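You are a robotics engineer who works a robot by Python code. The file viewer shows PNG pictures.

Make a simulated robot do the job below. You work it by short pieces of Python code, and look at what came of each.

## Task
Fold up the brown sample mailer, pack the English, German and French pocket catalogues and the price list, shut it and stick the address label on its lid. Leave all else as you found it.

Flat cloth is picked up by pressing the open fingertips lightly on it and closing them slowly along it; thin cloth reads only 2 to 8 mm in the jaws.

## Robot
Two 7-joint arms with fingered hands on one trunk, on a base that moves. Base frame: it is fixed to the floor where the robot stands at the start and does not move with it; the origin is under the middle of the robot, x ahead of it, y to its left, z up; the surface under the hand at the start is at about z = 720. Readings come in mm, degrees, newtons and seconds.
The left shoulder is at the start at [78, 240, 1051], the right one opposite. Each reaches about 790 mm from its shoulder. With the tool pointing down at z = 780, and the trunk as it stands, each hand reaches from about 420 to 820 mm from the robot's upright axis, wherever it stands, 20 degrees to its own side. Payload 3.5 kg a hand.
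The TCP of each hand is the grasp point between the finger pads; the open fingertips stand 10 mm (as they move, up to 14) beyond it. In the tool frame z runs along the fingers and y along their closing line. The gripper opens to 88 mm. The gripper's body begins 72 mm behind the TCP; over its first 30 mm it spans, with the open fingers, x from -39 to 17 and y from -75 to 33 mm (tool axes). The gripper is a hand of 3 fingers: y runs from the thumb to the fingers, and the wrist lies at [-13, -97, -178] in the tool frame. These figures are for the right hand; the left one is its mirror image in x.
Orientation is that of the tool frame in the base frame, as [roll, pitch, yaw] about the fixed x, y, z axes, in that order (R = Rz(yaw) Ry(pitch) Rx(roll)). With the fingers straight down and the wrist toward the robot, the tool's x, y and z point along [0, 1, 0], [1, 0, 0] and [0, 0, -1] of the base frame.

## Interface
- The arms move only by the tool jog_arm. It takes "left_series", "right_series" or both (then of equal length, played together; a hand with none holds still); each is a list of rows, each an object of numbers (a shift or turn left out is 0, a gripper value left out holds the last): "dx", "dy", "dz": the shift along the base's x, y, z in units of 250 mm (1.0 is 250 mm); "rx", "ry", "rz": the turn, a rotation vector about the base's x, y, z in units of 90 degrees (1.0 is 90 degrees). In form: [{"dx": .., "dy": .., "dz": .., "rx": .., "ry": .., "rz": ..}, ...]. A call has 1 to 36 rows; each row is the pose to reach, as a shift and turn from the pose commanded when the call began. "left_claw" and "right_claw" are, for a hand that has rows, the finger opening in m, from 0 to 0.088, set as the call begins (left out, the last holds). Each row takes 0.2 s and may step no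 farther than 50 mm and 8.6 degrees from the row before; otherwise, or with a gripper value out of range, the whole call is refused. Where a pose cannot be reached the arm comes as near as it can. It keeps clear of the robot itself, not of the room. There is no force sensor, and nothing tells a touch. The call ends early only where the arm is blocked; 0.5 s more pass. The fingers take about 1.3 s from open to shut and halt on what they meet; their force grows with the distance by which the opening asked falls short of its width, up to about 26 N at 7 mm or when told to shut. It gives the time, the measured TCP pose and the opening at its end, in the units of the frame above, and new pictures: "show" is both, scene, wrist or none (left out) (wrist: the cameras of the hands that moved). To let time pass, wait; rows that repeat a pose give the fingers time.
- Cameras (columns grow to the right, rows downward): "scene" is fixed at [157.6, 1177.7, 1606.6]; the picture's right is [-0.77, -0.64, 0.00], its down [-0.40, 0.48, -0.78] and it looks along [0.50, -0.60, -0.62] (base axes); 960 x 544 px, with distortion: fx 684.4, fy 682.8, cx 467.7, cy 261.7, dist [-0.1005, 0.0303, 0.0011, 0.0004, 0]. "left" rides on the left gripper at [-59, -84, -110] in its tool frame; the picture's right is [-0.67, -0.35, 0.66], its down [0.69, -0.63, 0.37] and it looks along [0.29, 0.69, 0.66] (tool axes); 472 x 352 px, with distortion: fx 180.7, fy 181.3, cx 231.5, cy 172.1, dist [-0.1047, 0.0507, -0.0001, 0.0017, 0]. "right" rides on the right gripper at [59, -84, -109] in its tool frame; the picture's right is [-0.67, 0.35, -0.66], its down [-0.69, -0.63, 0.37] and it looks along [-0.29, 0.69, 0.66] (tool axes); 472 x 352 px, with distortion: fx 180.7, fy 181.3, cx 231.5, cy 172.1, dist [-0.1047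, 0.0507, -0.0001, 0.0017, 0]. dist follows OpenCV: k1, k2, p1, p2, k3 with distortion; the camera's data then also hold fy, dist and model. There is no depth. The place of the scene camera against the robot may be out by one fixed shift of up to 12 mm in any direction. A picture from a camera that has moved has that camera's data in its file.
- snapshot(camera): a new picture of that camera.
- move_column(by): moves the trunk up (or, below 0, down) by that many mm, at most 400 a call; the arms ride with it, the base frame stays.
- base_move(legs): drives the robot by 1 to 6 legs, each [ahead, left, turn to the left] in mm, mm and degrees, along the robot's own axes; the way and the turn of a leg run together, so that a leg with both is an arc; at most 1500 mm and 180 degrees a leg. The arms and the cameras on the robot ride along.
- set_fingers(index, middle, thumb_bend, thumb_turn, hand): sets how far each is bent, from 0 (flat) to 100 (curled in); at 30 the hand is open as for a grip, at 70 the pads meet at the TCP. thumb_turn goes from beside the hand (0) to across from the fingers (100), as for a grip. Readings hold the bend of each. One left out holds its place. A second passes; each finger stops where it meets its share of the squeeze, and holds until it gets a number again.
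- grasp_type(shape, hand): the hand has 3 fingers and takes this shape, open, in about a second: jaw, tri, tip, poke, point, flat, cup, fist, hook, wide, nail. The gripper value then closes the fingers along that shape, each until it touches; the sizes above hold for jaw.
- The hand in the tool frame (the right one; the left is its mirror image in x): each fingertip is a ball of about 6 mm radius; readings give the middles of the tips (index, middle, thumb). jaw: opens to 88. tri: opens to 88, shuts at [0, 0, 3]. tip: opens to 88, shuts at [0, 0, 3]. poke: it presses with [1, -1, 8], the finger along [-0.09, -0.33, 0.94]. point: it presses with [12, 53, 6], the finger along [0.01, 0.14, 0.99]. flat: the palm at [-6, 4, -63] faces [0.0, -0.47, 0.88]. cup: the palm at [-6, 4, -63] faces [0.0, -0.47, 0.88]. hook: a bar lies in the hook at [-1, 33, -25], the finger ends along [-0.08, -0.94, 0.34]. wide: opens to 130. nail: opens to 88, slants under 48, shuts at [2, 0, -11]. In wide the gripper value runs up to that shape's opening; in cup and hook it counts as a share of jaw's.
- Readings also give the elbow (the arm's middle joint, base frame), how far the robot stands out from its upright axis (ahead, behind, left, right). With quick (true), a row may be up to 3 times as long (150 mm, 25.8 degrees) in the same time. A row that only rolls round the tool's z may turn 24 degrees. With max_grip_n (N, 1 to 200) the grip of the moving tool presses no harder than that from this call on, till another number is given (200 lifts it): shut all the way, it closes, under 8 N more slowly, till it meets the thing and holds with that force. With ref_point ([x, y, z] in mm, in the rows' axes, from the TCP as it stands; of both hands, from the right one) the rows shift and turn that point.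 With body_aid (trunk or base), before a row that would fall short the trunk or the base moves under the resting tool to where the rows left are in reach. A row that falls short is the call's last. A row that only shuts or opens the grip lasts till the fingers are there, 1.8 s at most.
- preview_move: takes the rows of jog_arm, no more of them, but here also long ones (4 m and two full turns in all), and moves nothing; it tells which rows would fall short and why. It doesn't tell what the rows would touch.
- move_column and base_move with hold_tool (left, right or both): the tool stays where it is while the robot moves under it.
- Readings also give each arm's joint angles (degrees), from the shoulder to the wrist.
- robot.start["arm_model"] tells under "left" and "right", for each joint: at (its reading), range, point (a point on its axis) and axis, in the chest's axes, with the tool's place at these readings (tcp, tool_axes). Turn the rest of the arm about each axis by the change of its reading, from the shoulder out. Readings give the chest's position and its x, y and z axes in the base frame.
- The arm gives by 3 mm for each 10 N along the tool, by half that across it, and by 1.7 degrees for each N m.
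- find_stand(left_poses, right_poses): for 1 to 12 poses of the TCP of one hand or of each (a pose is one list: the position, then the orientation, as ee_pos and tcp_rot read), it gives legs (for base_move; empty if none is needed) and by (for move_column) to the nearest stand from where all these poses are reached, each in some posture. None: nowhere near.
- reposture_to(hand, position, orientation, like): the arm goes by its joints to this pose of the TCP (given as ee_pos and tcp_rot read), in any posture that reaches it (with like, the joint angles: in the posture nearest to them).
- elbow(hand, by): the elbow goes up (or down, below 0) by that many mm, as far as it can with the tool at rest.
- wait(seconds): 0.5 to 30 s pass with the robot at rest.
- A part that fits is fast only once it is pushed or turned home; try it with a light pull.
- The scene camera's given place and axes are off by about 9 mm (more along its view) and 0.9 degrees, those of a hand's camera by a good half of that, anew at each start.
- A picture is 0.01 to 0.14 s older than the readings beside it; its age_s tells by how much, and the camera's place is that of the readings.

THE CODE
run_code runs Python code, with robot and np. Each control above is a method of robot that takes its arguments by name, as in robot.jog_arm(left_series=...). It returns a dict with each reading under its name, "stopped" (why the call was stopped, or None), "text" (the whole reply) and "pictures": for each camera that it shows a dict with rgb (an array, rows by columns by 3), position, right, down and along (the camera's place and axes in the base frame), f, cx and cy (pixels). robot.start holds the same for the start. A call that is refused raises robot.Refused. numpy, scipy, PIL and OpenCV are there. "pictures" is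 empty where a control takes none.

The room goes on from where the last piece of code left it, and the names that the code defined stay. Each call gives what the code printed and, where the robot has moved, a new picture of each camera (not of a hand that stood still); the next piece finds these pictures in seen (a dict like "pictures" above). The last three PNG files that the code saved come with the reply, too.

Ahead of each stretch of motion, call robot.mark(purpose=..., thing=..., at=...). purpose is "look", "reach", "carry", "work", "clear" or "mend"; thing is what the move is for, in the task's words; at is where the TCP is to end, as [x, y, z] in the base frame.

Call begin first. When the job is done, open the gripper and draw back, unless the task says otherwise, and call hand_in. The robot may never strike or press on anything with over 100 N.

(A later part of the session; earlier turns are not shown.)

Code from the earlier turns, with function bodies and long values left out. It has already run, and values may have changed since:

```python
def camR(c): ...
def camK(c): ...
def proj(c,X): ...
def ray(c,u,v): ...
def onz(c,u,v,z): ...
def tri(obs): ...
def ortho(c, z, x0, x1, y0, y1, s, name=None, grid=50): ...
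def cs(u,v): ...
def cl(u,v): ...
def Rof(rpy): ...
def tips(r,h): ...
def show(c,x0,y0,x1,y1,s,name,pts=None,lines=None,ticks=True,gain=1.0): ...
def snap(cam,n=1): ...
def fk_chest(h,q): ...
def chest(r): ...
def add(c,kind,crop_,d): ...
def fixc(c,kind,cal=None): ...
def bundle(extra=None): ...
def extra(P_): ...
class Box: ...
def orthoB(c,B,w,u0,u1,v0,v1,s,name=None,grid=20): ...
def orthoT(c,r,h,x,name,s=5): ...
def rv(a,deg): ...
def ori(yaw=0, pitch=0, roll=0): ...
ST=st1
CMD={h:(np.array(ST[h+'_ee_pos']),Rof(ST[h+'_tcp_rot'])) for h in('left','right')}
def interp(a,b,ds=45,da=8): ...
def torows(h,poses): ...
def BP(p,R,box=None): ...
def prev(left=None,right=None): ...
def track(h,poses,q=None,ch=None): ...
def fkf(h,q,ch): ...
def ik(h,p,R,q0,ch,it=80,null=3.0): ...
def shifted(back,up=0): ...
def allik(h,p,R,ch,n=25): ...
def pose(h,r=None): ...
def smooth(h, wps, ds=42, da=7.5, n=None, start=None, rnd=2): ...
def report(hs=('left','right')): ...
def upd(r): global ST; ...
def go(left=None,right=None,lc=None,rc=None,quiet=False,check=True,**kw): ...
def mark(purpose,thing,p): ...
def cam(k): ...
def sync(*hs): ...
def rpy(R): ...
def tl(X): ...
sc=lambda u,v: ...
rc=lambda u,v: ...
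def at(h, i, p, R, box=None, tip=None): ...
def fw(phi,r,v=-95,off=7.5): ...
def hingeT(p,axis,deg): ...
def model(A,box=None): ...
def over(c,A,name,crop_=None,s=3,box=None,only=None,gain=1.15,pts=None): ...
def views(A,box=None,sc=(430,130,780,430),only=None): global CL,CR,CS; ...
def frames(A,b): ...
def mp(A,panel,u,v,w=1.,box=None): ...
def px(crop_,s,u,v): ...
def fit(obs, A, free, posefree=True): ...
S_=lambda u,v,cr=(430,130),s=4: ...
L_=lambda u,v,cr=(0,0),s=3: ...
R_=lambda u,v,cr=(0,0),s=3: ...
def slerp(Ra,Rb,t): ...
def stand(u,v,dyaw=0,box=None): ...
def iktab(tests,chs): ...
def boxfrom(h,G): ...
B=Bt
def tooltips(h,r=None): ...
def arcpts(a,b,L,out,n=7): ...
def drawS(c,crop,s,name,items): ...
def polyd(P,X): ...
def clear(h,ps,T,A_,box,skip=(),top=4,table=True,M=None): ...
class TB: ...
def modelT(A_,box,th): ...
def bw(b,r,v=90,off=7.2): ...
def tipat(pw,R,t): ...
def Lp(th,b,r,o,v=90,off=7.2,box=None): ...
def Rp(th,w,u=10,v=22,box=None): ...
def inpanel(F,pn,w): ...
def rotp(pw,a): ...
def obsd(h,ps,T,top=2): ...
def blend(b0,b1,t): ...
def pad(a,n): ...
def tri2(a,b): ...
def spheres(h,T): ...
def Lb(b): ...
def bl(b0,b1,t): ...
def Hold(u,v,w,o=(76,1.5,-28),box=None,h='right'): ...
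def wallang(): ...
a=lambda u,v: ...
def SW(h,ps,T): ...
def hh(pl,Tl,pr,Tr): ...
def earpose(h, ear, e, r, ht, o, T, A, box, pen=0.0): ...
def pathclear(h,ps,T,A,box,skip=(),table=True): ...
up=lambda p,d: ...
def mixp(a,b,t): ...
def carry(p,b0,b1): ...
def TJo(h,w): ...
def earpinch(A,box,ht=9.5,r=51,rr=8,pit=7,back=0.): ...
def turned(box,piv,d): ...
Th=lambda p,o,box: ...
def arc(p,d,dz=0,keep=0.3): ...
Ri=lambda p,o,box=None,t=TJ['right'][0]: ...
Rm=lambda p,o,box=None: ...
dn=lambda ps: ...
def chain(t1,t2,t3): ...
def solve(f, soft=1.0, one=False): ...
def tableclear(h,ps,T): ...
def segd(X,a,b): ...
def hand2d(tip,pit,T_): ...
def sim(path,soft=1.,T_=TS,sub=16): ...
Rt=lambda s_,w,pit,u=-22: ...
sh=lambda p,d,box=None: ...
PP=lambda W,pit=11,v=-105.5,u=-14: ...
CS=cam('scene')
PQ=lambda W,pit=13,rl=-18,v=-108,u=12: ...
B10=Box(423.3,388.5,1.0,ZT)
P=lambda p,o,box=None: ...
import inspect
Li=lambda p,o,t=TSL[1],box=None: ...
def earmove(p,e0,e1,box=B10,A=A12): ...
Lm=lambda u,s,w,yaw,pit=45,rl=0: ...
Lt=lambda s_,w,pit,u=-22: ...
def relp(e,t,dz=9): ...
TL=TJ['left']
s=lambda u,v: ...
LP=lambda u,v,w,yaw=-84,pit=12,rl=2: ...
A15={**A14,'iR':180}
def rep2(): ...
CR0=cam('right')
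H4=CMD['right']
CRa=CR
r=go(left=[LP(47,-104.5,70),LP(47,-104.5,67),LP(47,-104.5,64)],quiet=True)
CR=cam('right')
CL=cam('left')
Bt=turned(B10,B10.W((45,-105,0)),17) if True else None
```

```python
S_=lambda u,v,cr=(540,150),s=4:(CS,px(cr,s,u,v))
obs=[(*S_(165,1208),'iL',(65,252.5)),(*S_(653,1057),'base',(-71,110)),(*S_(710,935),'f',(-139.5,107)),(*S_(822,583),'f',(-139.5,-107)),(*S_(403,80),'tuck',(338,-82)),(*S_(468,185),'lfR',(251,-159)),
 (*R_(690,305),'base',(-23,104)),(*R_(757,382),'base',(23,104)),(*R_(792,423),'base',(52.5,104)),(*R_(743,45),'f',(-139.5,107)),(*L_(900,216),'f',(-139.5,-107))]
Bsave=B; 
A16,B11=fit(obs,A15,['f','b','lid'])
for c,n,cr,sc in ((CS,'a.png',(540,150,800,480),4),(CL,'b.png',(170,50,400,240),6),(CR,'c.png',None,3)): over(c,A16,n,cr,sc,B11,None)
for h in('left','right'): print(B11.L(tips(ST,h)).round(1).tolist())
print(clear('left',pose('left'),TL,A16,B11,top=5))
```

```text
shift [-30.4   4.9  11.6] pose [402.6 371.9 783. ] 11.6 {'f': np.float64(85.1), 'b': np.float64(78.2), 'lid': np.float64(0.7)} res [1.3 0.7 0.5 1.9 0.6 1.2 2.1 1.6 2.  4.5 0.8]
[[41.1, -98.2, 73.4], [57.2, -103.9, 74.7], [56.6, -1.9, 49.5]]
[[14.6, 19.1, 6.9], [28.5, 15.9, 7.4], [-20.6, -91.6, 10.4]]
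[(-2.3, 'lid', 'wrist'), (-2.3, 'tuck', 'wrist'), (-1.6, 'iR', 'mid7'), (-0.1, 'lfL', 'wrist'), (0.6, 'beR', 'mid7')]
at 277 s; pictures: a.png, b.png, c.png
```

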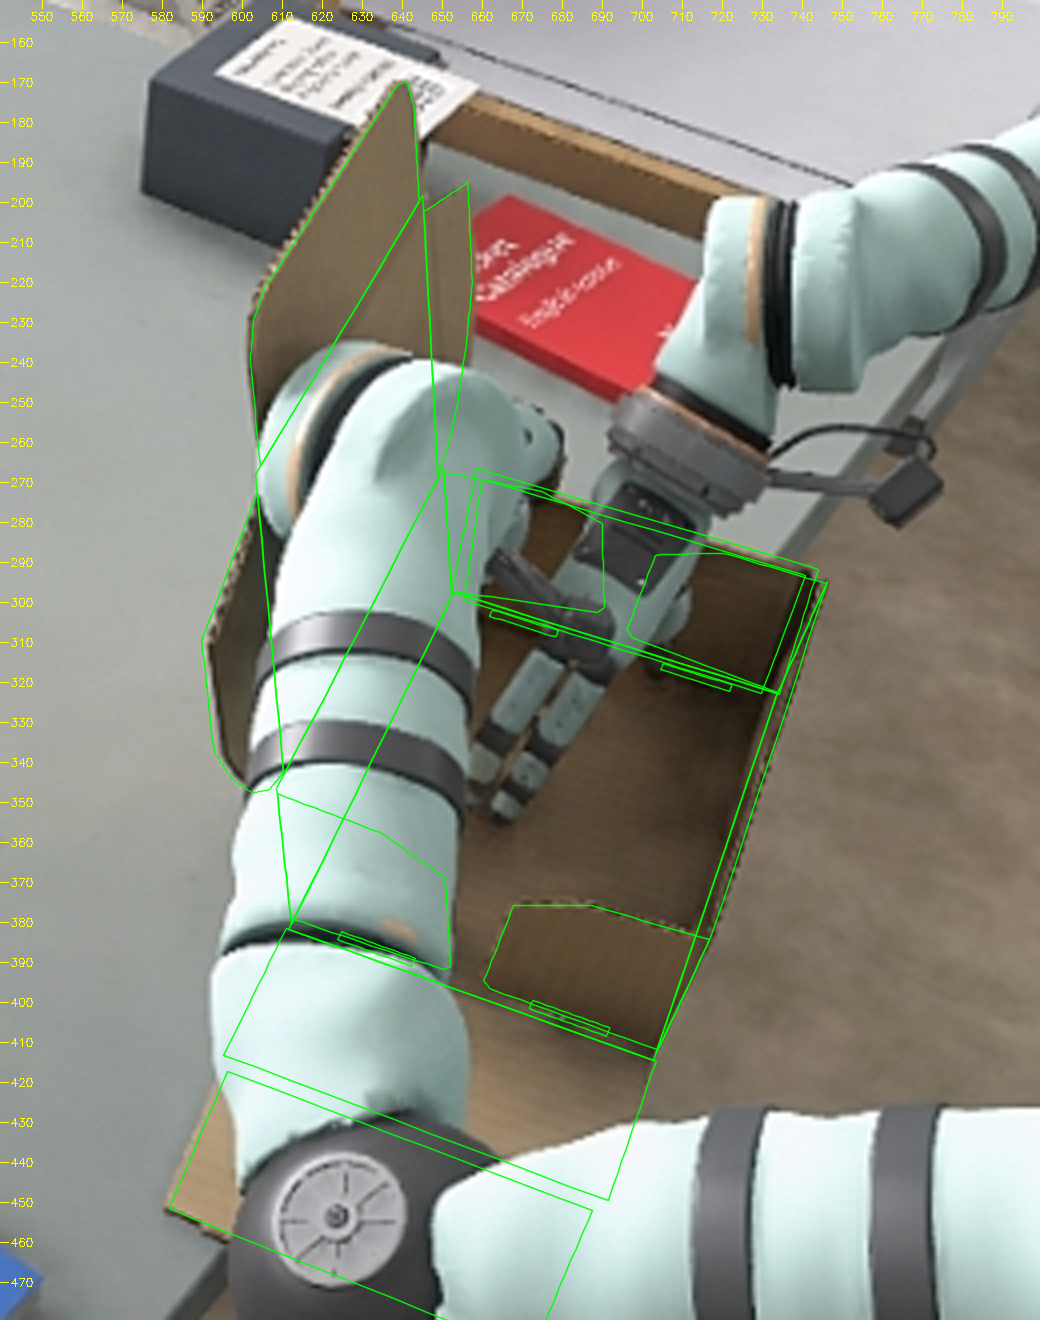

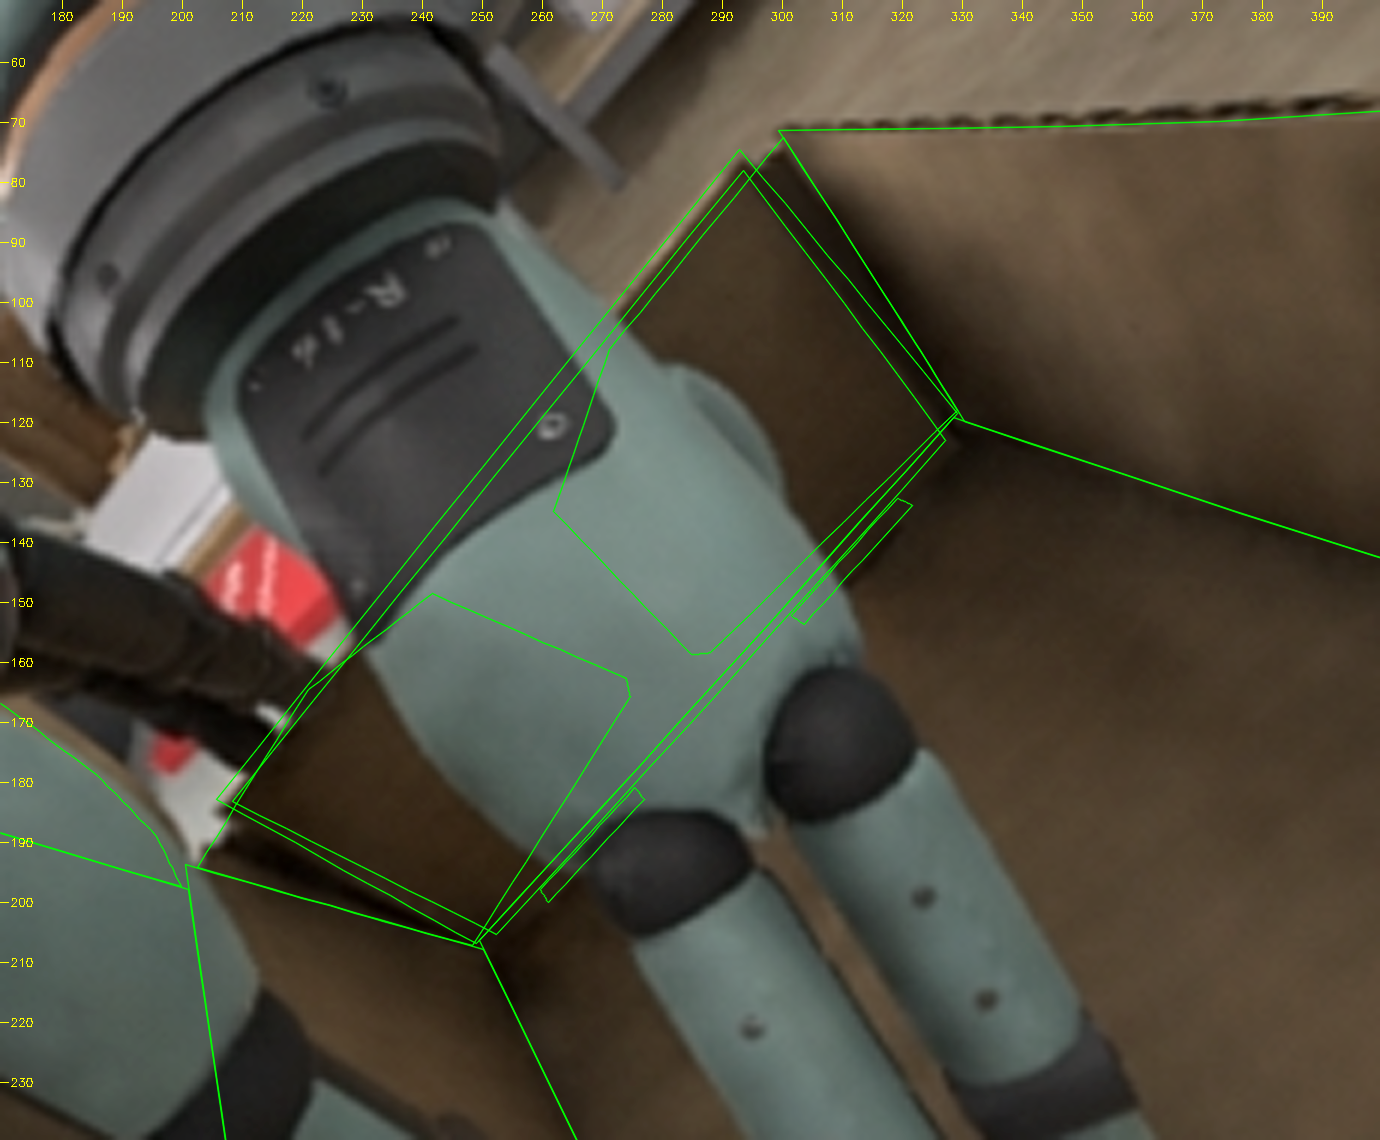

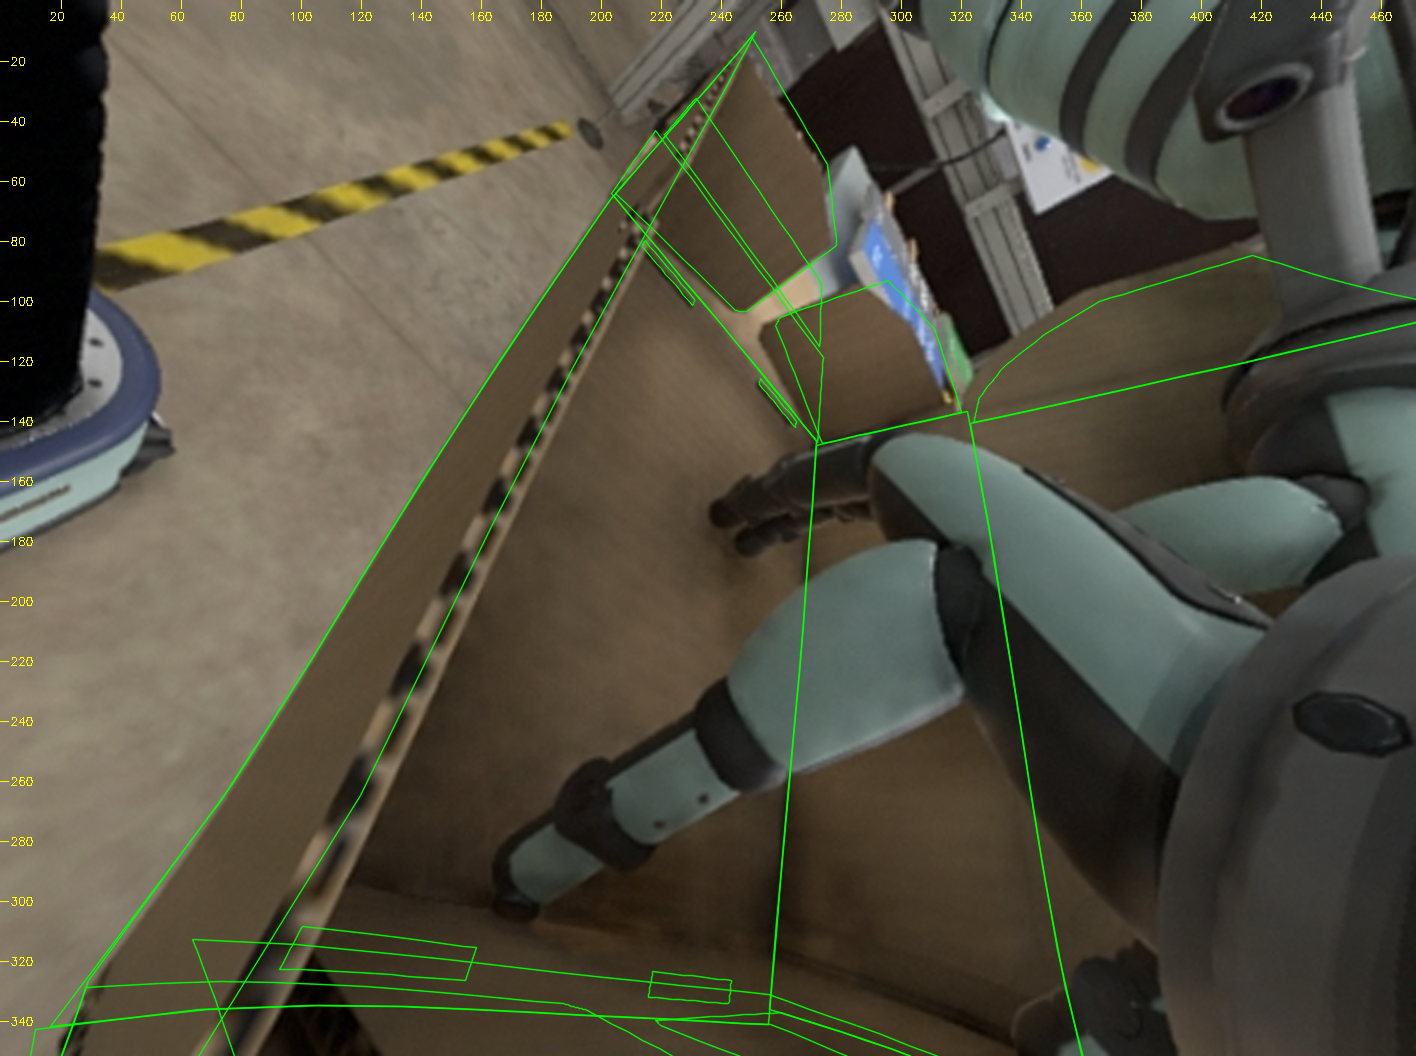

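```python
A16={**A16,'iR':175,'oR':89}
PR=lambda u,s_,w,box,yaw=90,pit=5,rl=-8:tipat(box.W((u,-s_,w)),box.R@ori(yaw,pit,rl),np.array([0,0,3.]))
pl=pose('left'); T50=TJo('right',50)
c0=CMD['right']; print(B11.L(c0[0]))
wp=[sh(c0,(-6,2,35),B11),PR(-14,45,92,B11,82,3),PR(-22,104,96,B11,90,5),PR(-22,107.5,70,B11),PR(-22,108,21,B11)]
rp=smooth('right',wp,ds=34)
for i,p in enumerate(rp): print(i,B11.L(p[0]).round(0),clear('right',p,T50,A16,B11,table=True,top=3),hh(pl,TL,p,T50),obsd('right',p,T50,1))
print(prev(right=rp))
```

```text
[  7.32269586 -31.6273788    8.90553536]
0 [  4. -31.  27.] [(13.4, 'base', 'th7'), (15.4, 'table', 'th7'), (30.7, 'iR', 'th7')] (18.8, 'th1', 'palm') [(194.7, 'english', 'fl2')]
1 [ -3. -34.  56.] [(30.5, 'iR', 'th7'), (34.2, 'feR', 'th6'), (37.7, 'oR', 'th5')] (18.3, 'palm', 'palm') [(203.1, 'english', 'th7')]
2 [-11. -44.  82.] [(23.0, 'iR', 'th7'), (28.4, 'feR', 'th7'), (29.5, 'oR', 'th7')] (23.8, 'palm', 'mid1') [(200.8, 'english', 'th7')]
3 [-18. -68.  97.] [(12.7, 'iR', 'th7'), (15.5, 'oR', 'th7'), (20.3, 'feR', 'th7')] (31.8, 'palm', 'mid3') [(183.7, 'english', 'th7')]
4 [-22. -98.  95.] [(18.3, 'oR', 'th7'), (23.1, 'iR', 'th7'), (25.8, 'feR', 'th7')] (40.4, 'palm', 'mid3') [(157.5, 'english', 'th7')]
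5 [ -22. -107.   69.] [(20.9, 'oR', 'th7'), (21.0, 'iR', 'idx7'), (23.9, 'feR', 'idx7')] (45.9, 'idx1', 'mid2') [(138.5, 'english', 'th7')]
6 [ -22. -108.   39.] [(17.1, 'iR', 'idx7'), (19.9, 'oR', 'th2'), (23.2, 'feR', 'idx7')] (47.1, 'idx3', 'palm') [(130.2, 'english', 'th7')]
7 [ -22. -108.   24.] [(10.8, 'table', 'th7'), (12.7, 'iR', 'palm'), (13.5, 'base', 'idx7')] (46.2, 'idx5', 'palm') [(128.1, 'english', 'th6')]
every row is in reach
right fingertips at the last pose, as now bent (base frame): [[386.0, 309.0, 808.0], [400.0, 312.0, 809.0], [402.0, 194.0, 805.0]]
at 279 s; pictures: scene
```

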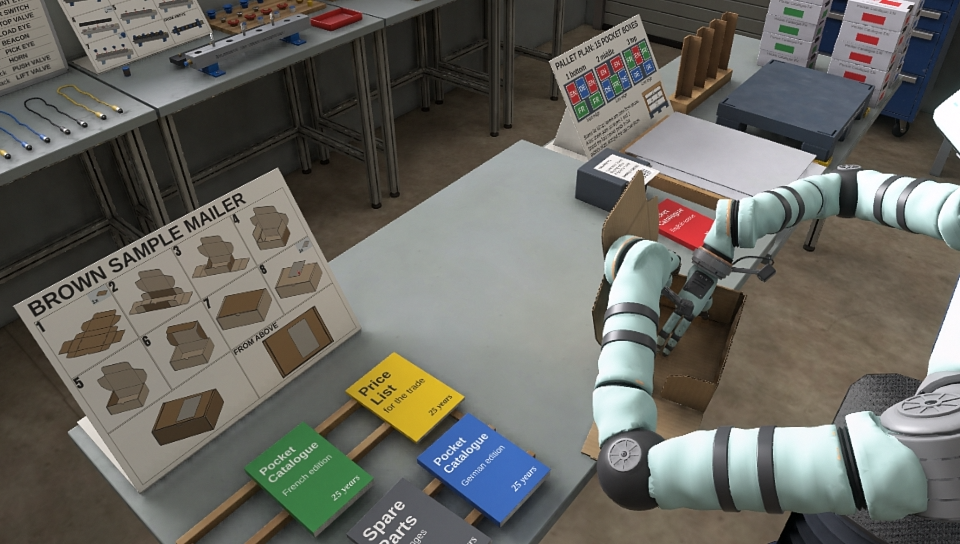

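```python
mark('mend','mailer right inner wall',rp[-1])
r=go(right=rp,rc=58,quiet=True)
def rep2(b):
    for h in ('left','right'):
        p,R=pose(h); print(h,'err',(b.R.T@(p-CMD[h][0])).round(1),ST[h+'_gripper_width'],ST[h+'_bend'],b.L(tips(ST,h)).round(1).tolist())
rep2(B11)
CS,CL,CR=cam('scene'),cam('left'),cam('right')
for c,n,cr,sc in ((CS,'a.png',(540,150,800,480),4),(CL,'b.png',(170,50,400,240),6),(CR,'c.png',None,3)): over(c,A16,n,cr,sc,B11,None)
```

```text
left err [-1.  -1.3 10.8] 80.5 [31.0, 31.0, 34.0, 97.0] [[41.1, -99.4, 77.0], [56.4, -101.8, 77.1], [55.9, -4.3, 53.6]]
right err [-0.7 -0.3 -1.1] 59.8 [44.0, 44.0, 42.0, 99.0] [[-28.0, -73.0, 21.7], [-13.7, -73.0, 24.2], [-21.5, -144.5, 16.3]]
at 282 s; pictures: scene, right, a.png, b.png, c.png
```

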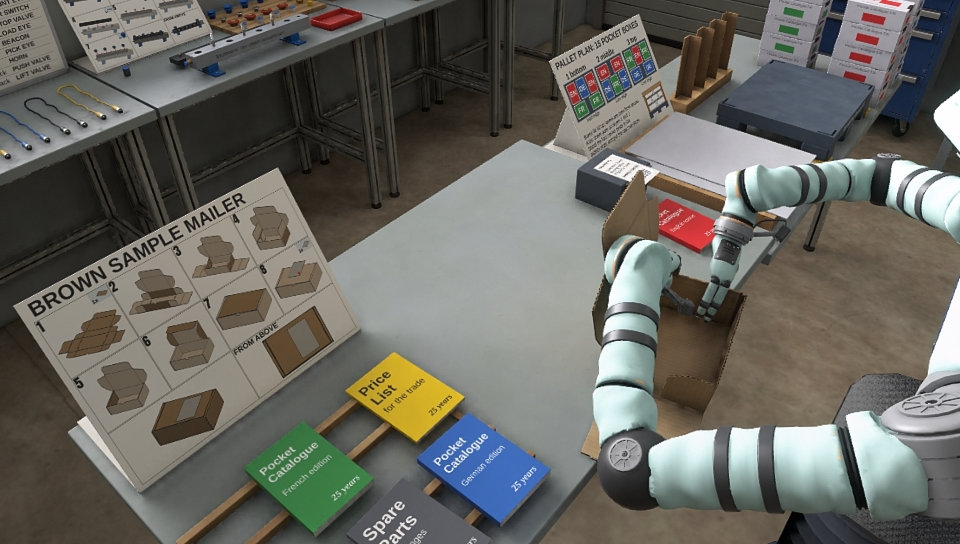

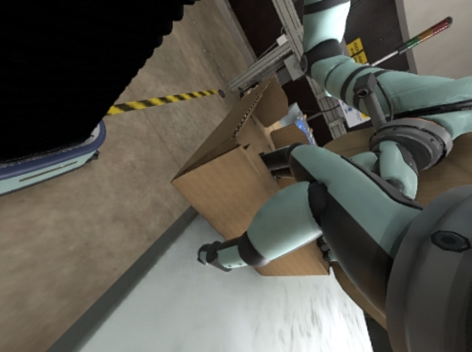

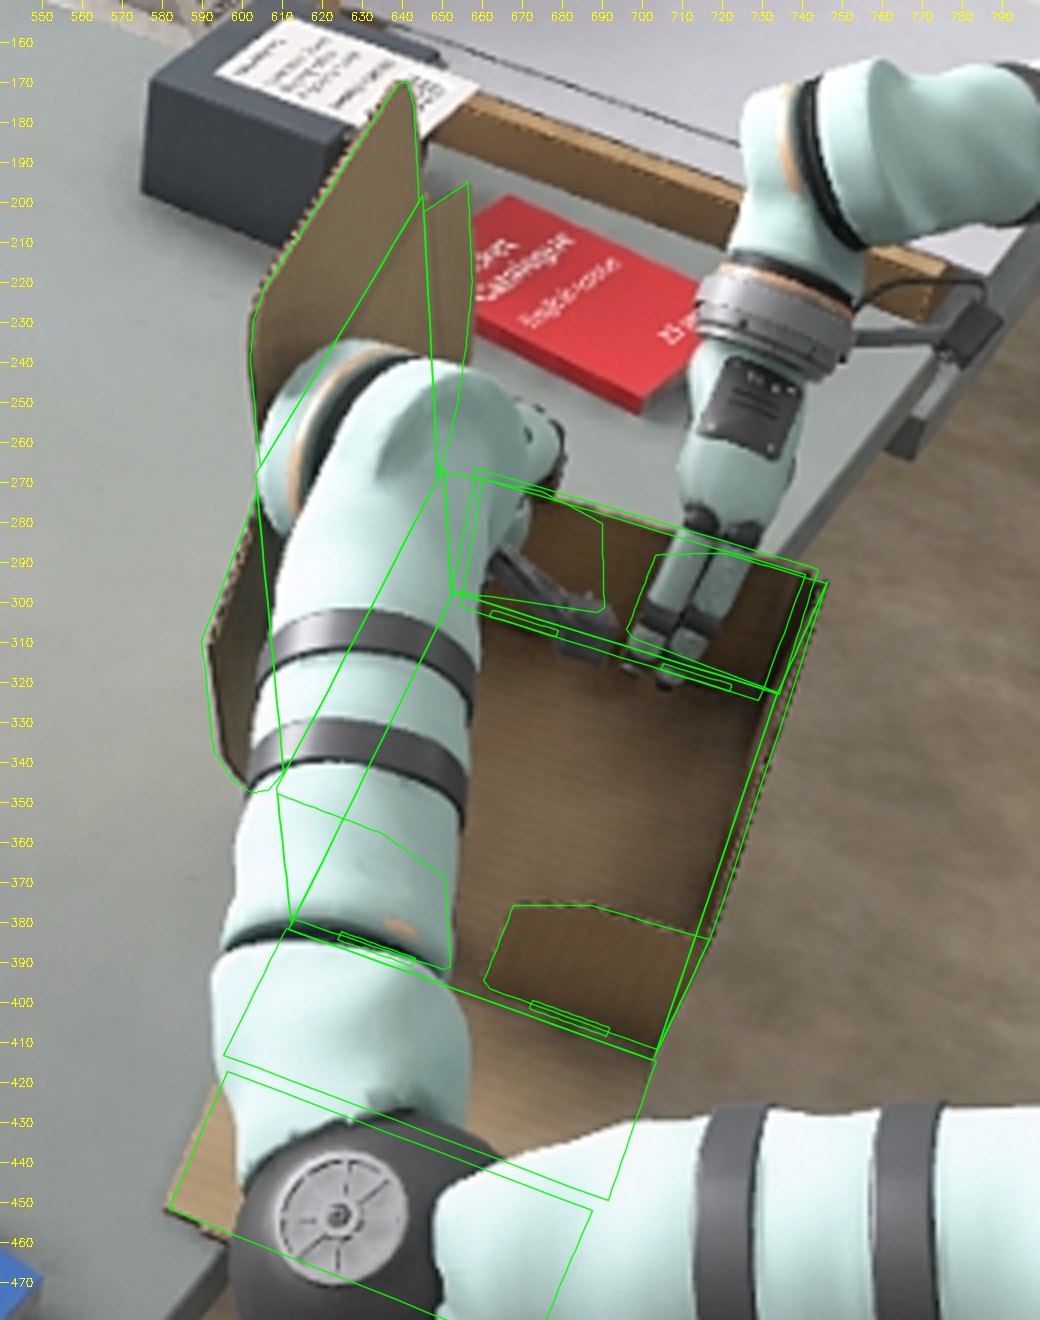

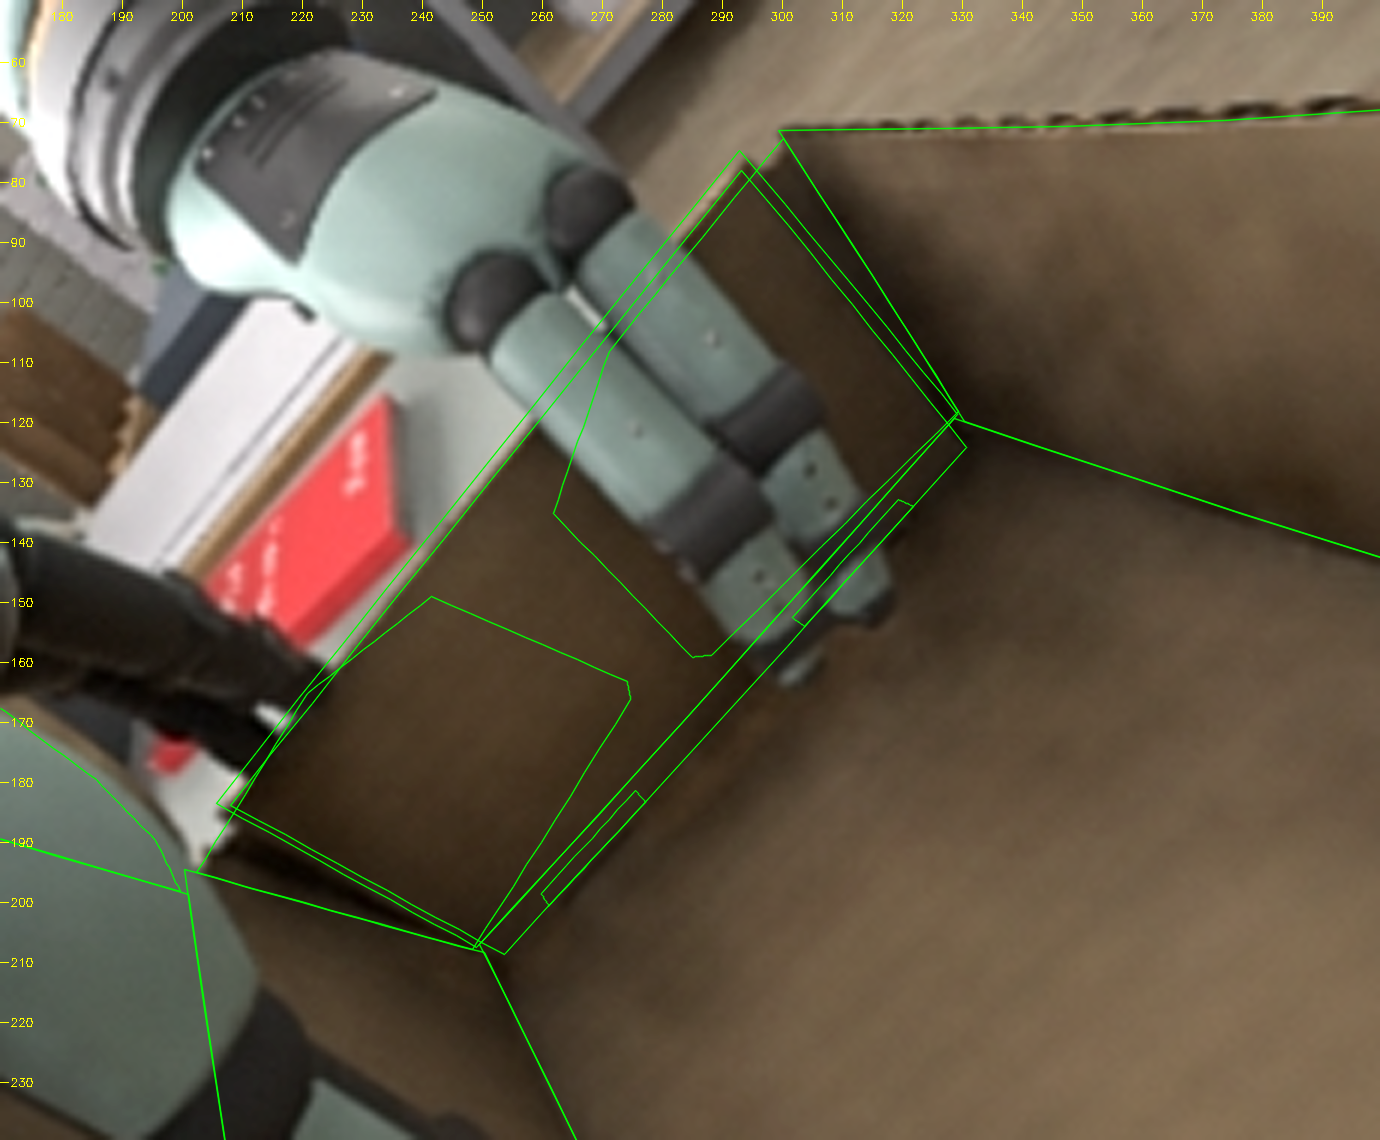

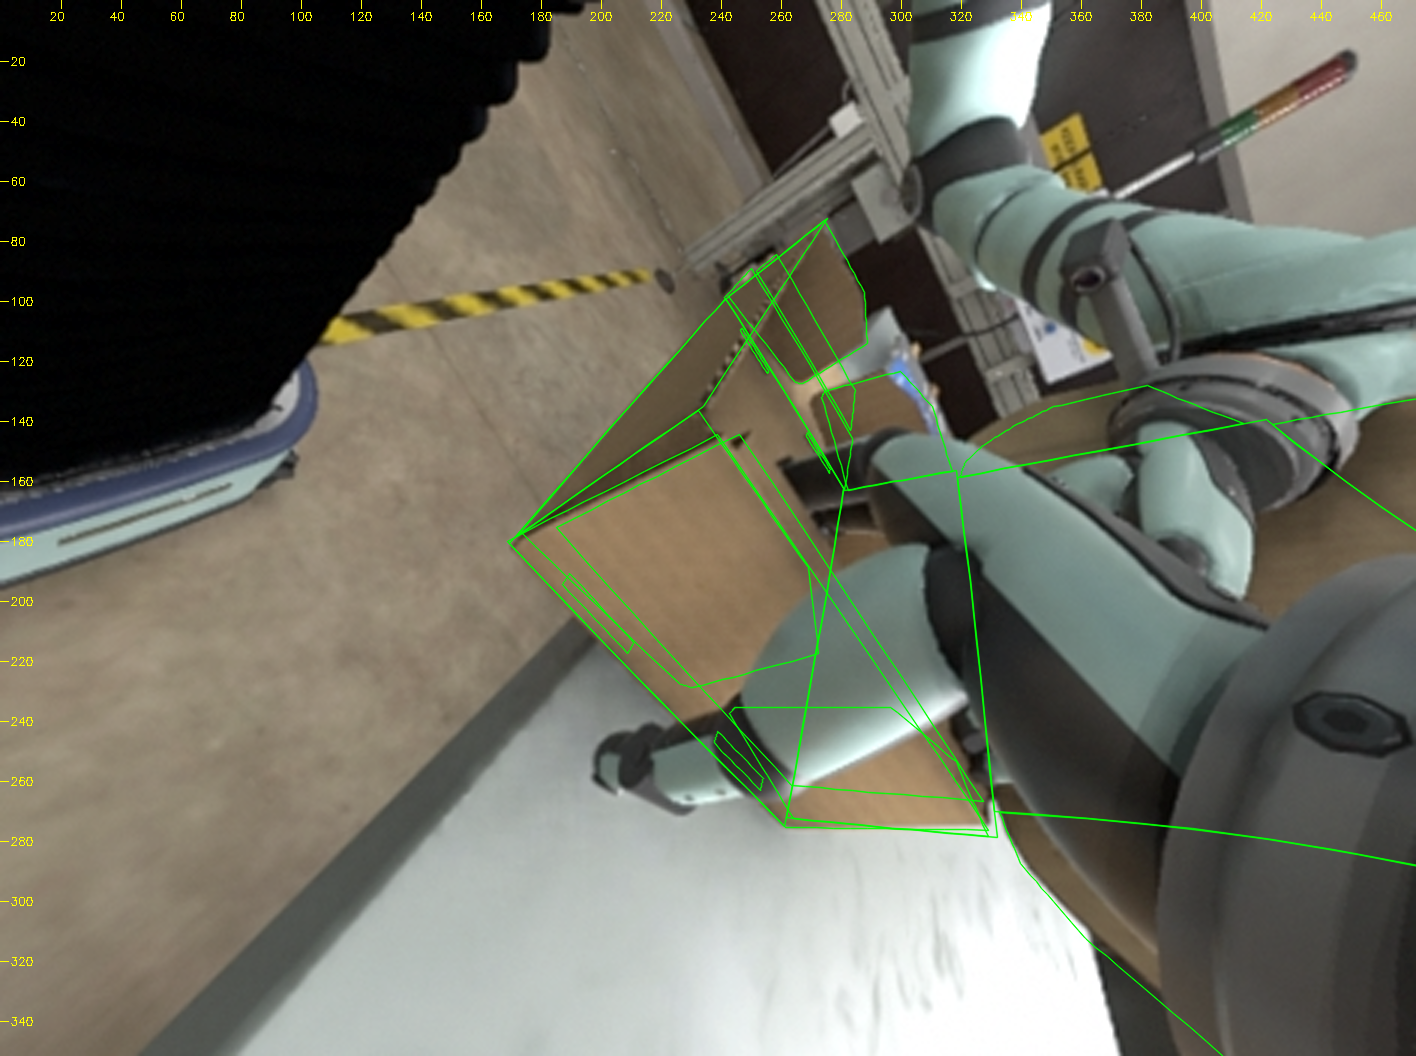

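```python
mark('work','mailer right inner wall',PR(-22,109,20,B11))
r=go(left=[LP(47,-104.5,68),LP(47,-104.5,70)],quiet=True)
r=go(right=[PR(-22,109,20,B11)],rc=0,max_grip_n=20,quiet=True)
rep2(B11)
CL1,CR1=CL,CR
CS,CL,CR=cam('scene'),cam('left'),cam('right')
show(CL,190,60,350,230,7,'a.png',gain=2.2);show(CR,200,110,300,200,12,'b.png',gain=1.5);show(CR1,200,110,300,200,12,'c.png',gain=1.5)
```

```text
left err [ 0.4 -1.9  6.3] 80.5 [31.0, 32.0, 34.0, 97.0] [[42.5, -100.2, 77.6], [57.8, -99.9, 76.4], [57.3, -4.6, 56.0]]
right err [ 0.5 -1.8 -1.6] 47.1 [51.0, 51.0, 46.0, 99.0] [[-26.5, -84.1, 19.9], [-12.7, -83.9, 22.4], [-21.2, -143.0, 16.1]]
at 285 s; pictures: scene, right, a.png, b.png, c.png
```

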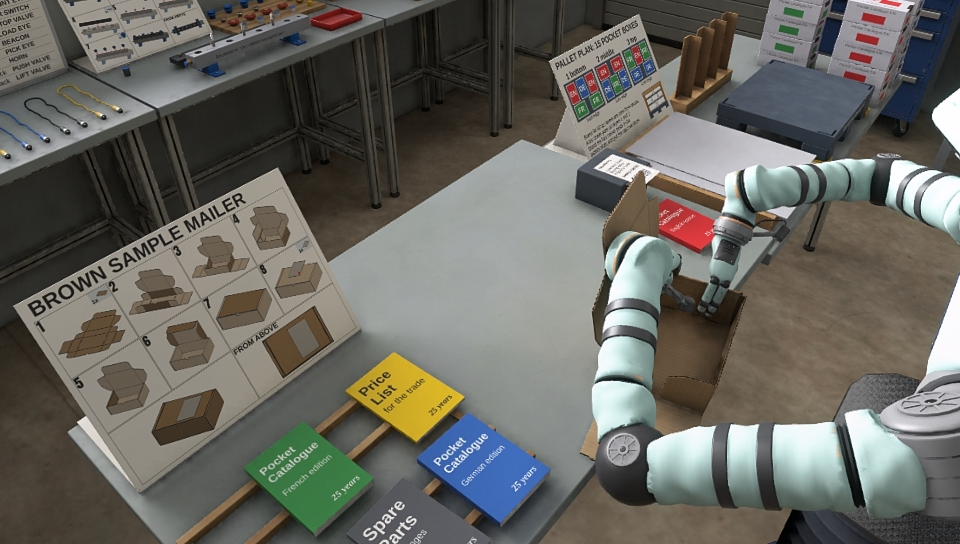

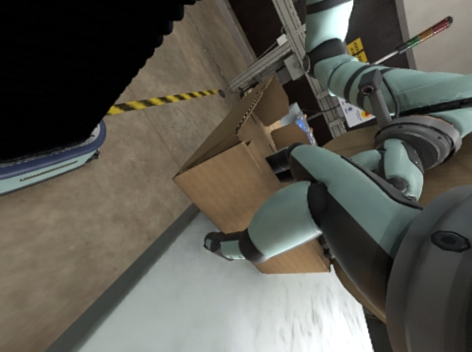

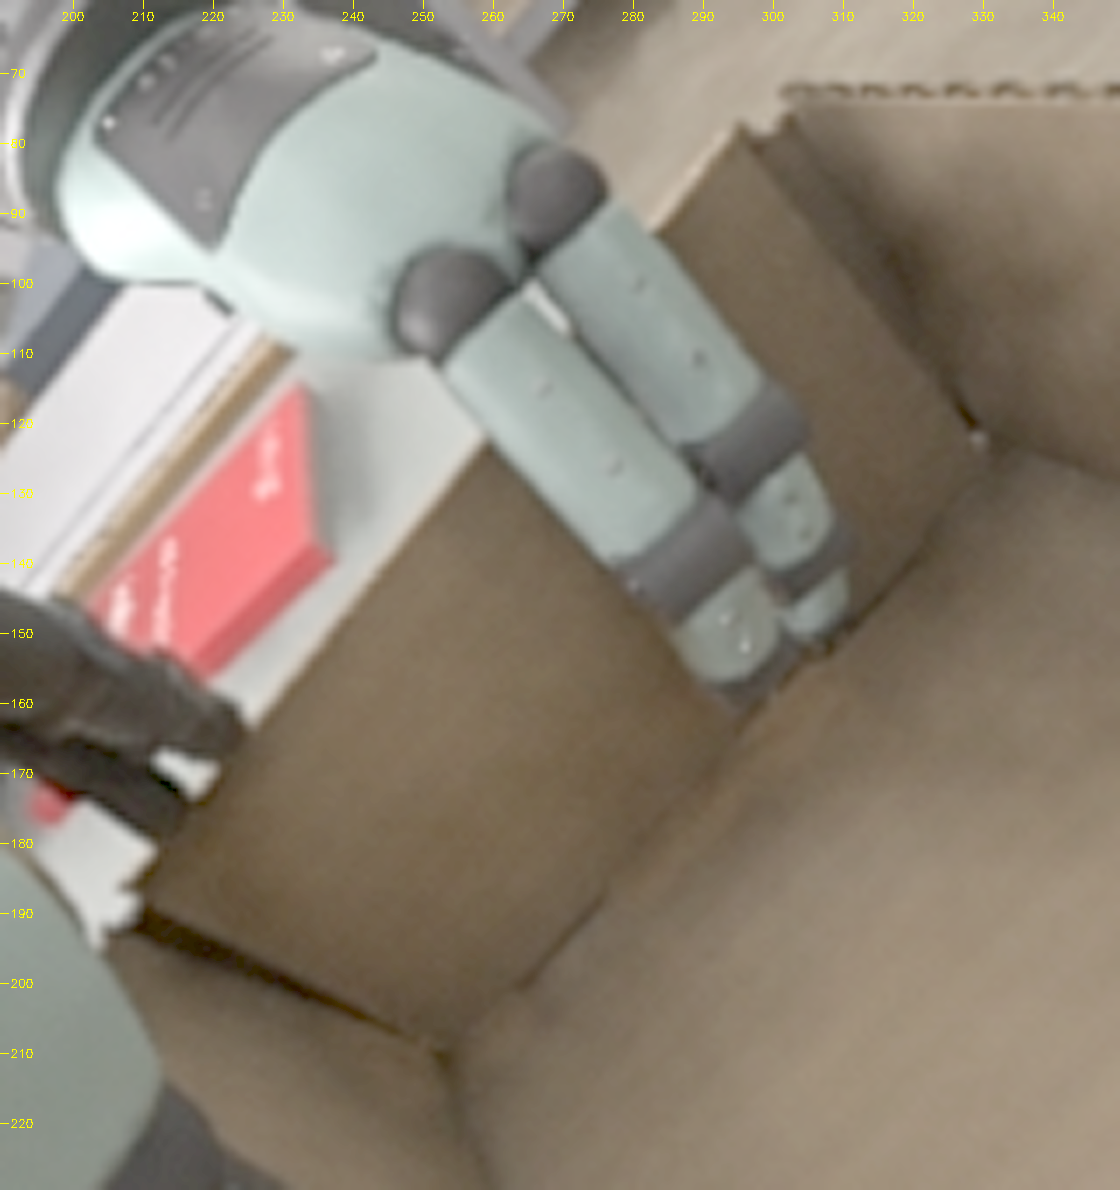

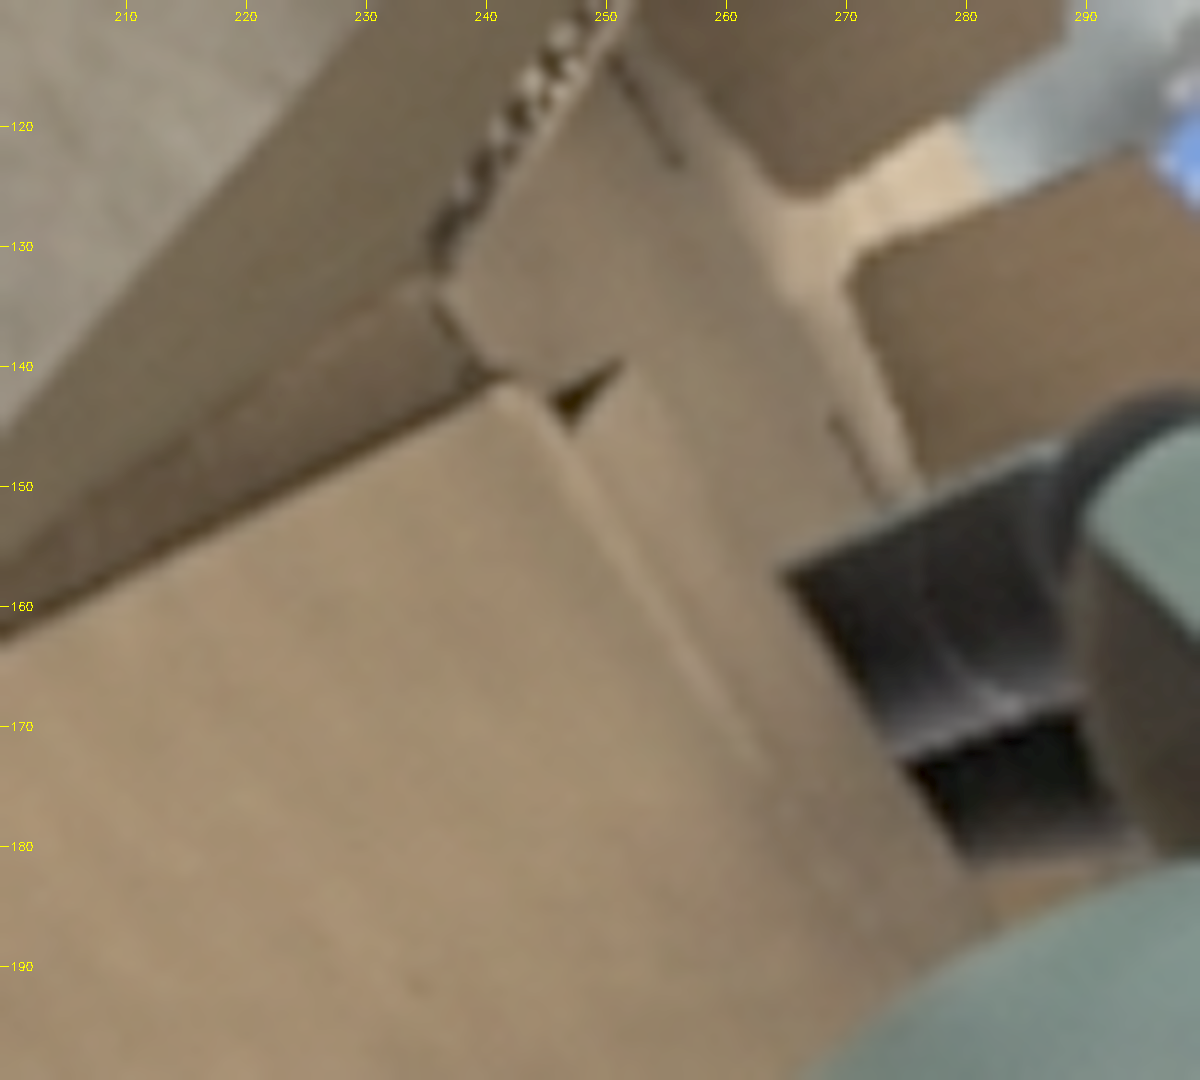

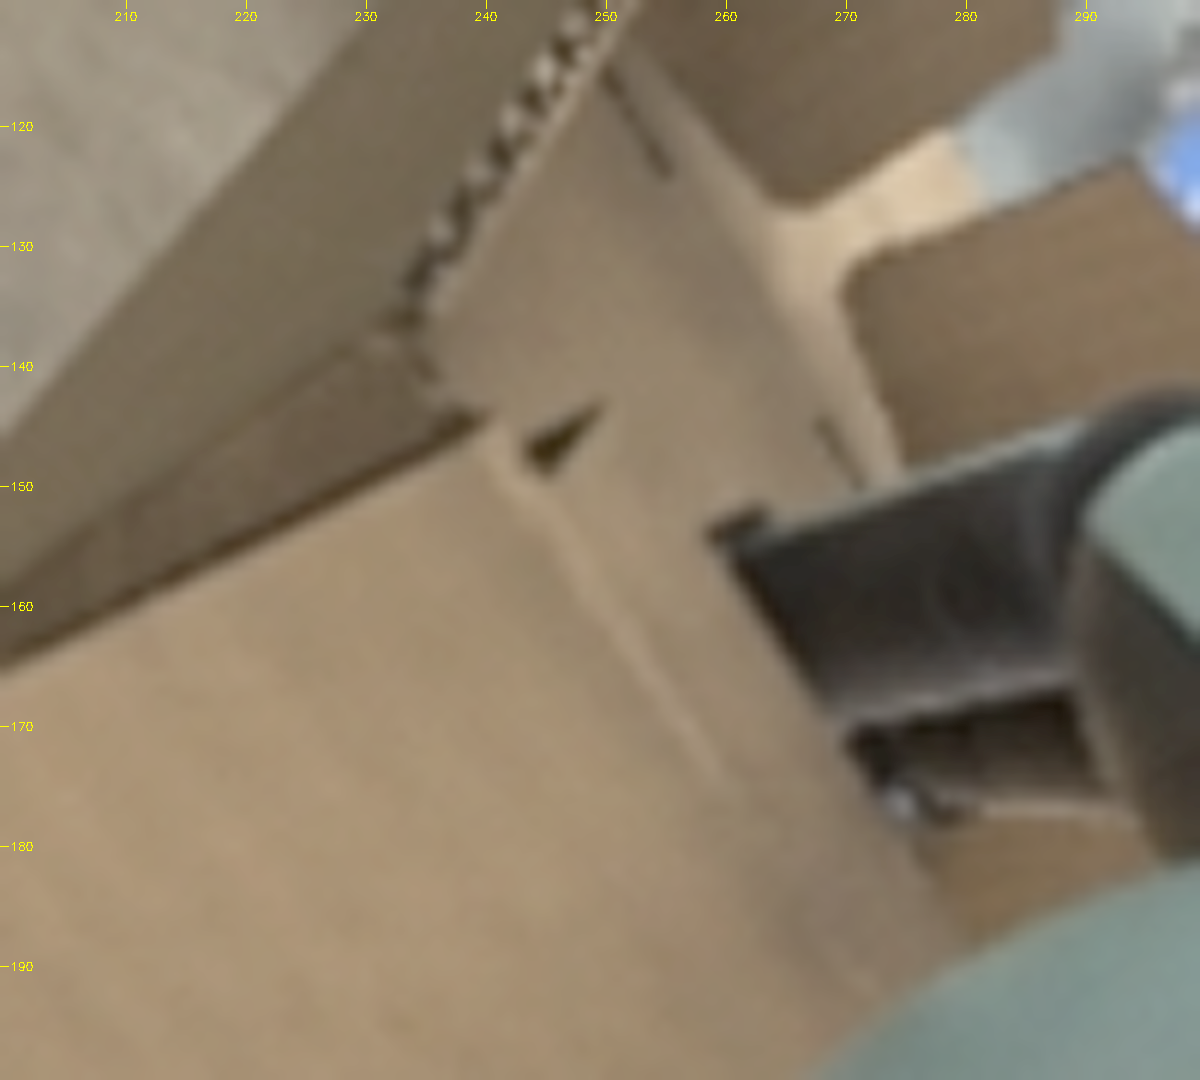

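```python
r=upd(robot.wait(seconds=0.8))
rep2(B11)
CS,CL,CR=cam('scene'),cam('left'),cam('right')
show(CL,190,60,350,230,7,'a.png',gain=2.2);show(CR,200,110,300,200,12,'b.png',gain=1.5)
```

```text
left err [-1.8 -1.1  5.1] 81.0 [31.0, 30.0, 34.0, 97.0] [[40.2, -99.3, 76.3], [56.2, -100.6, 75.3], [55.2, -3.7, 55.0]]
right err [ 0.   0.6 -2.3] 8.1 [64.0, 64.0, 72.0, 100.0] [[-26.5, -95.9, 18.4], [-13.8, -95.8, 20.0], [-21.8, -112.3, 17.9]]
at 288 s; pictures: scene, right, a.png, b.png
```

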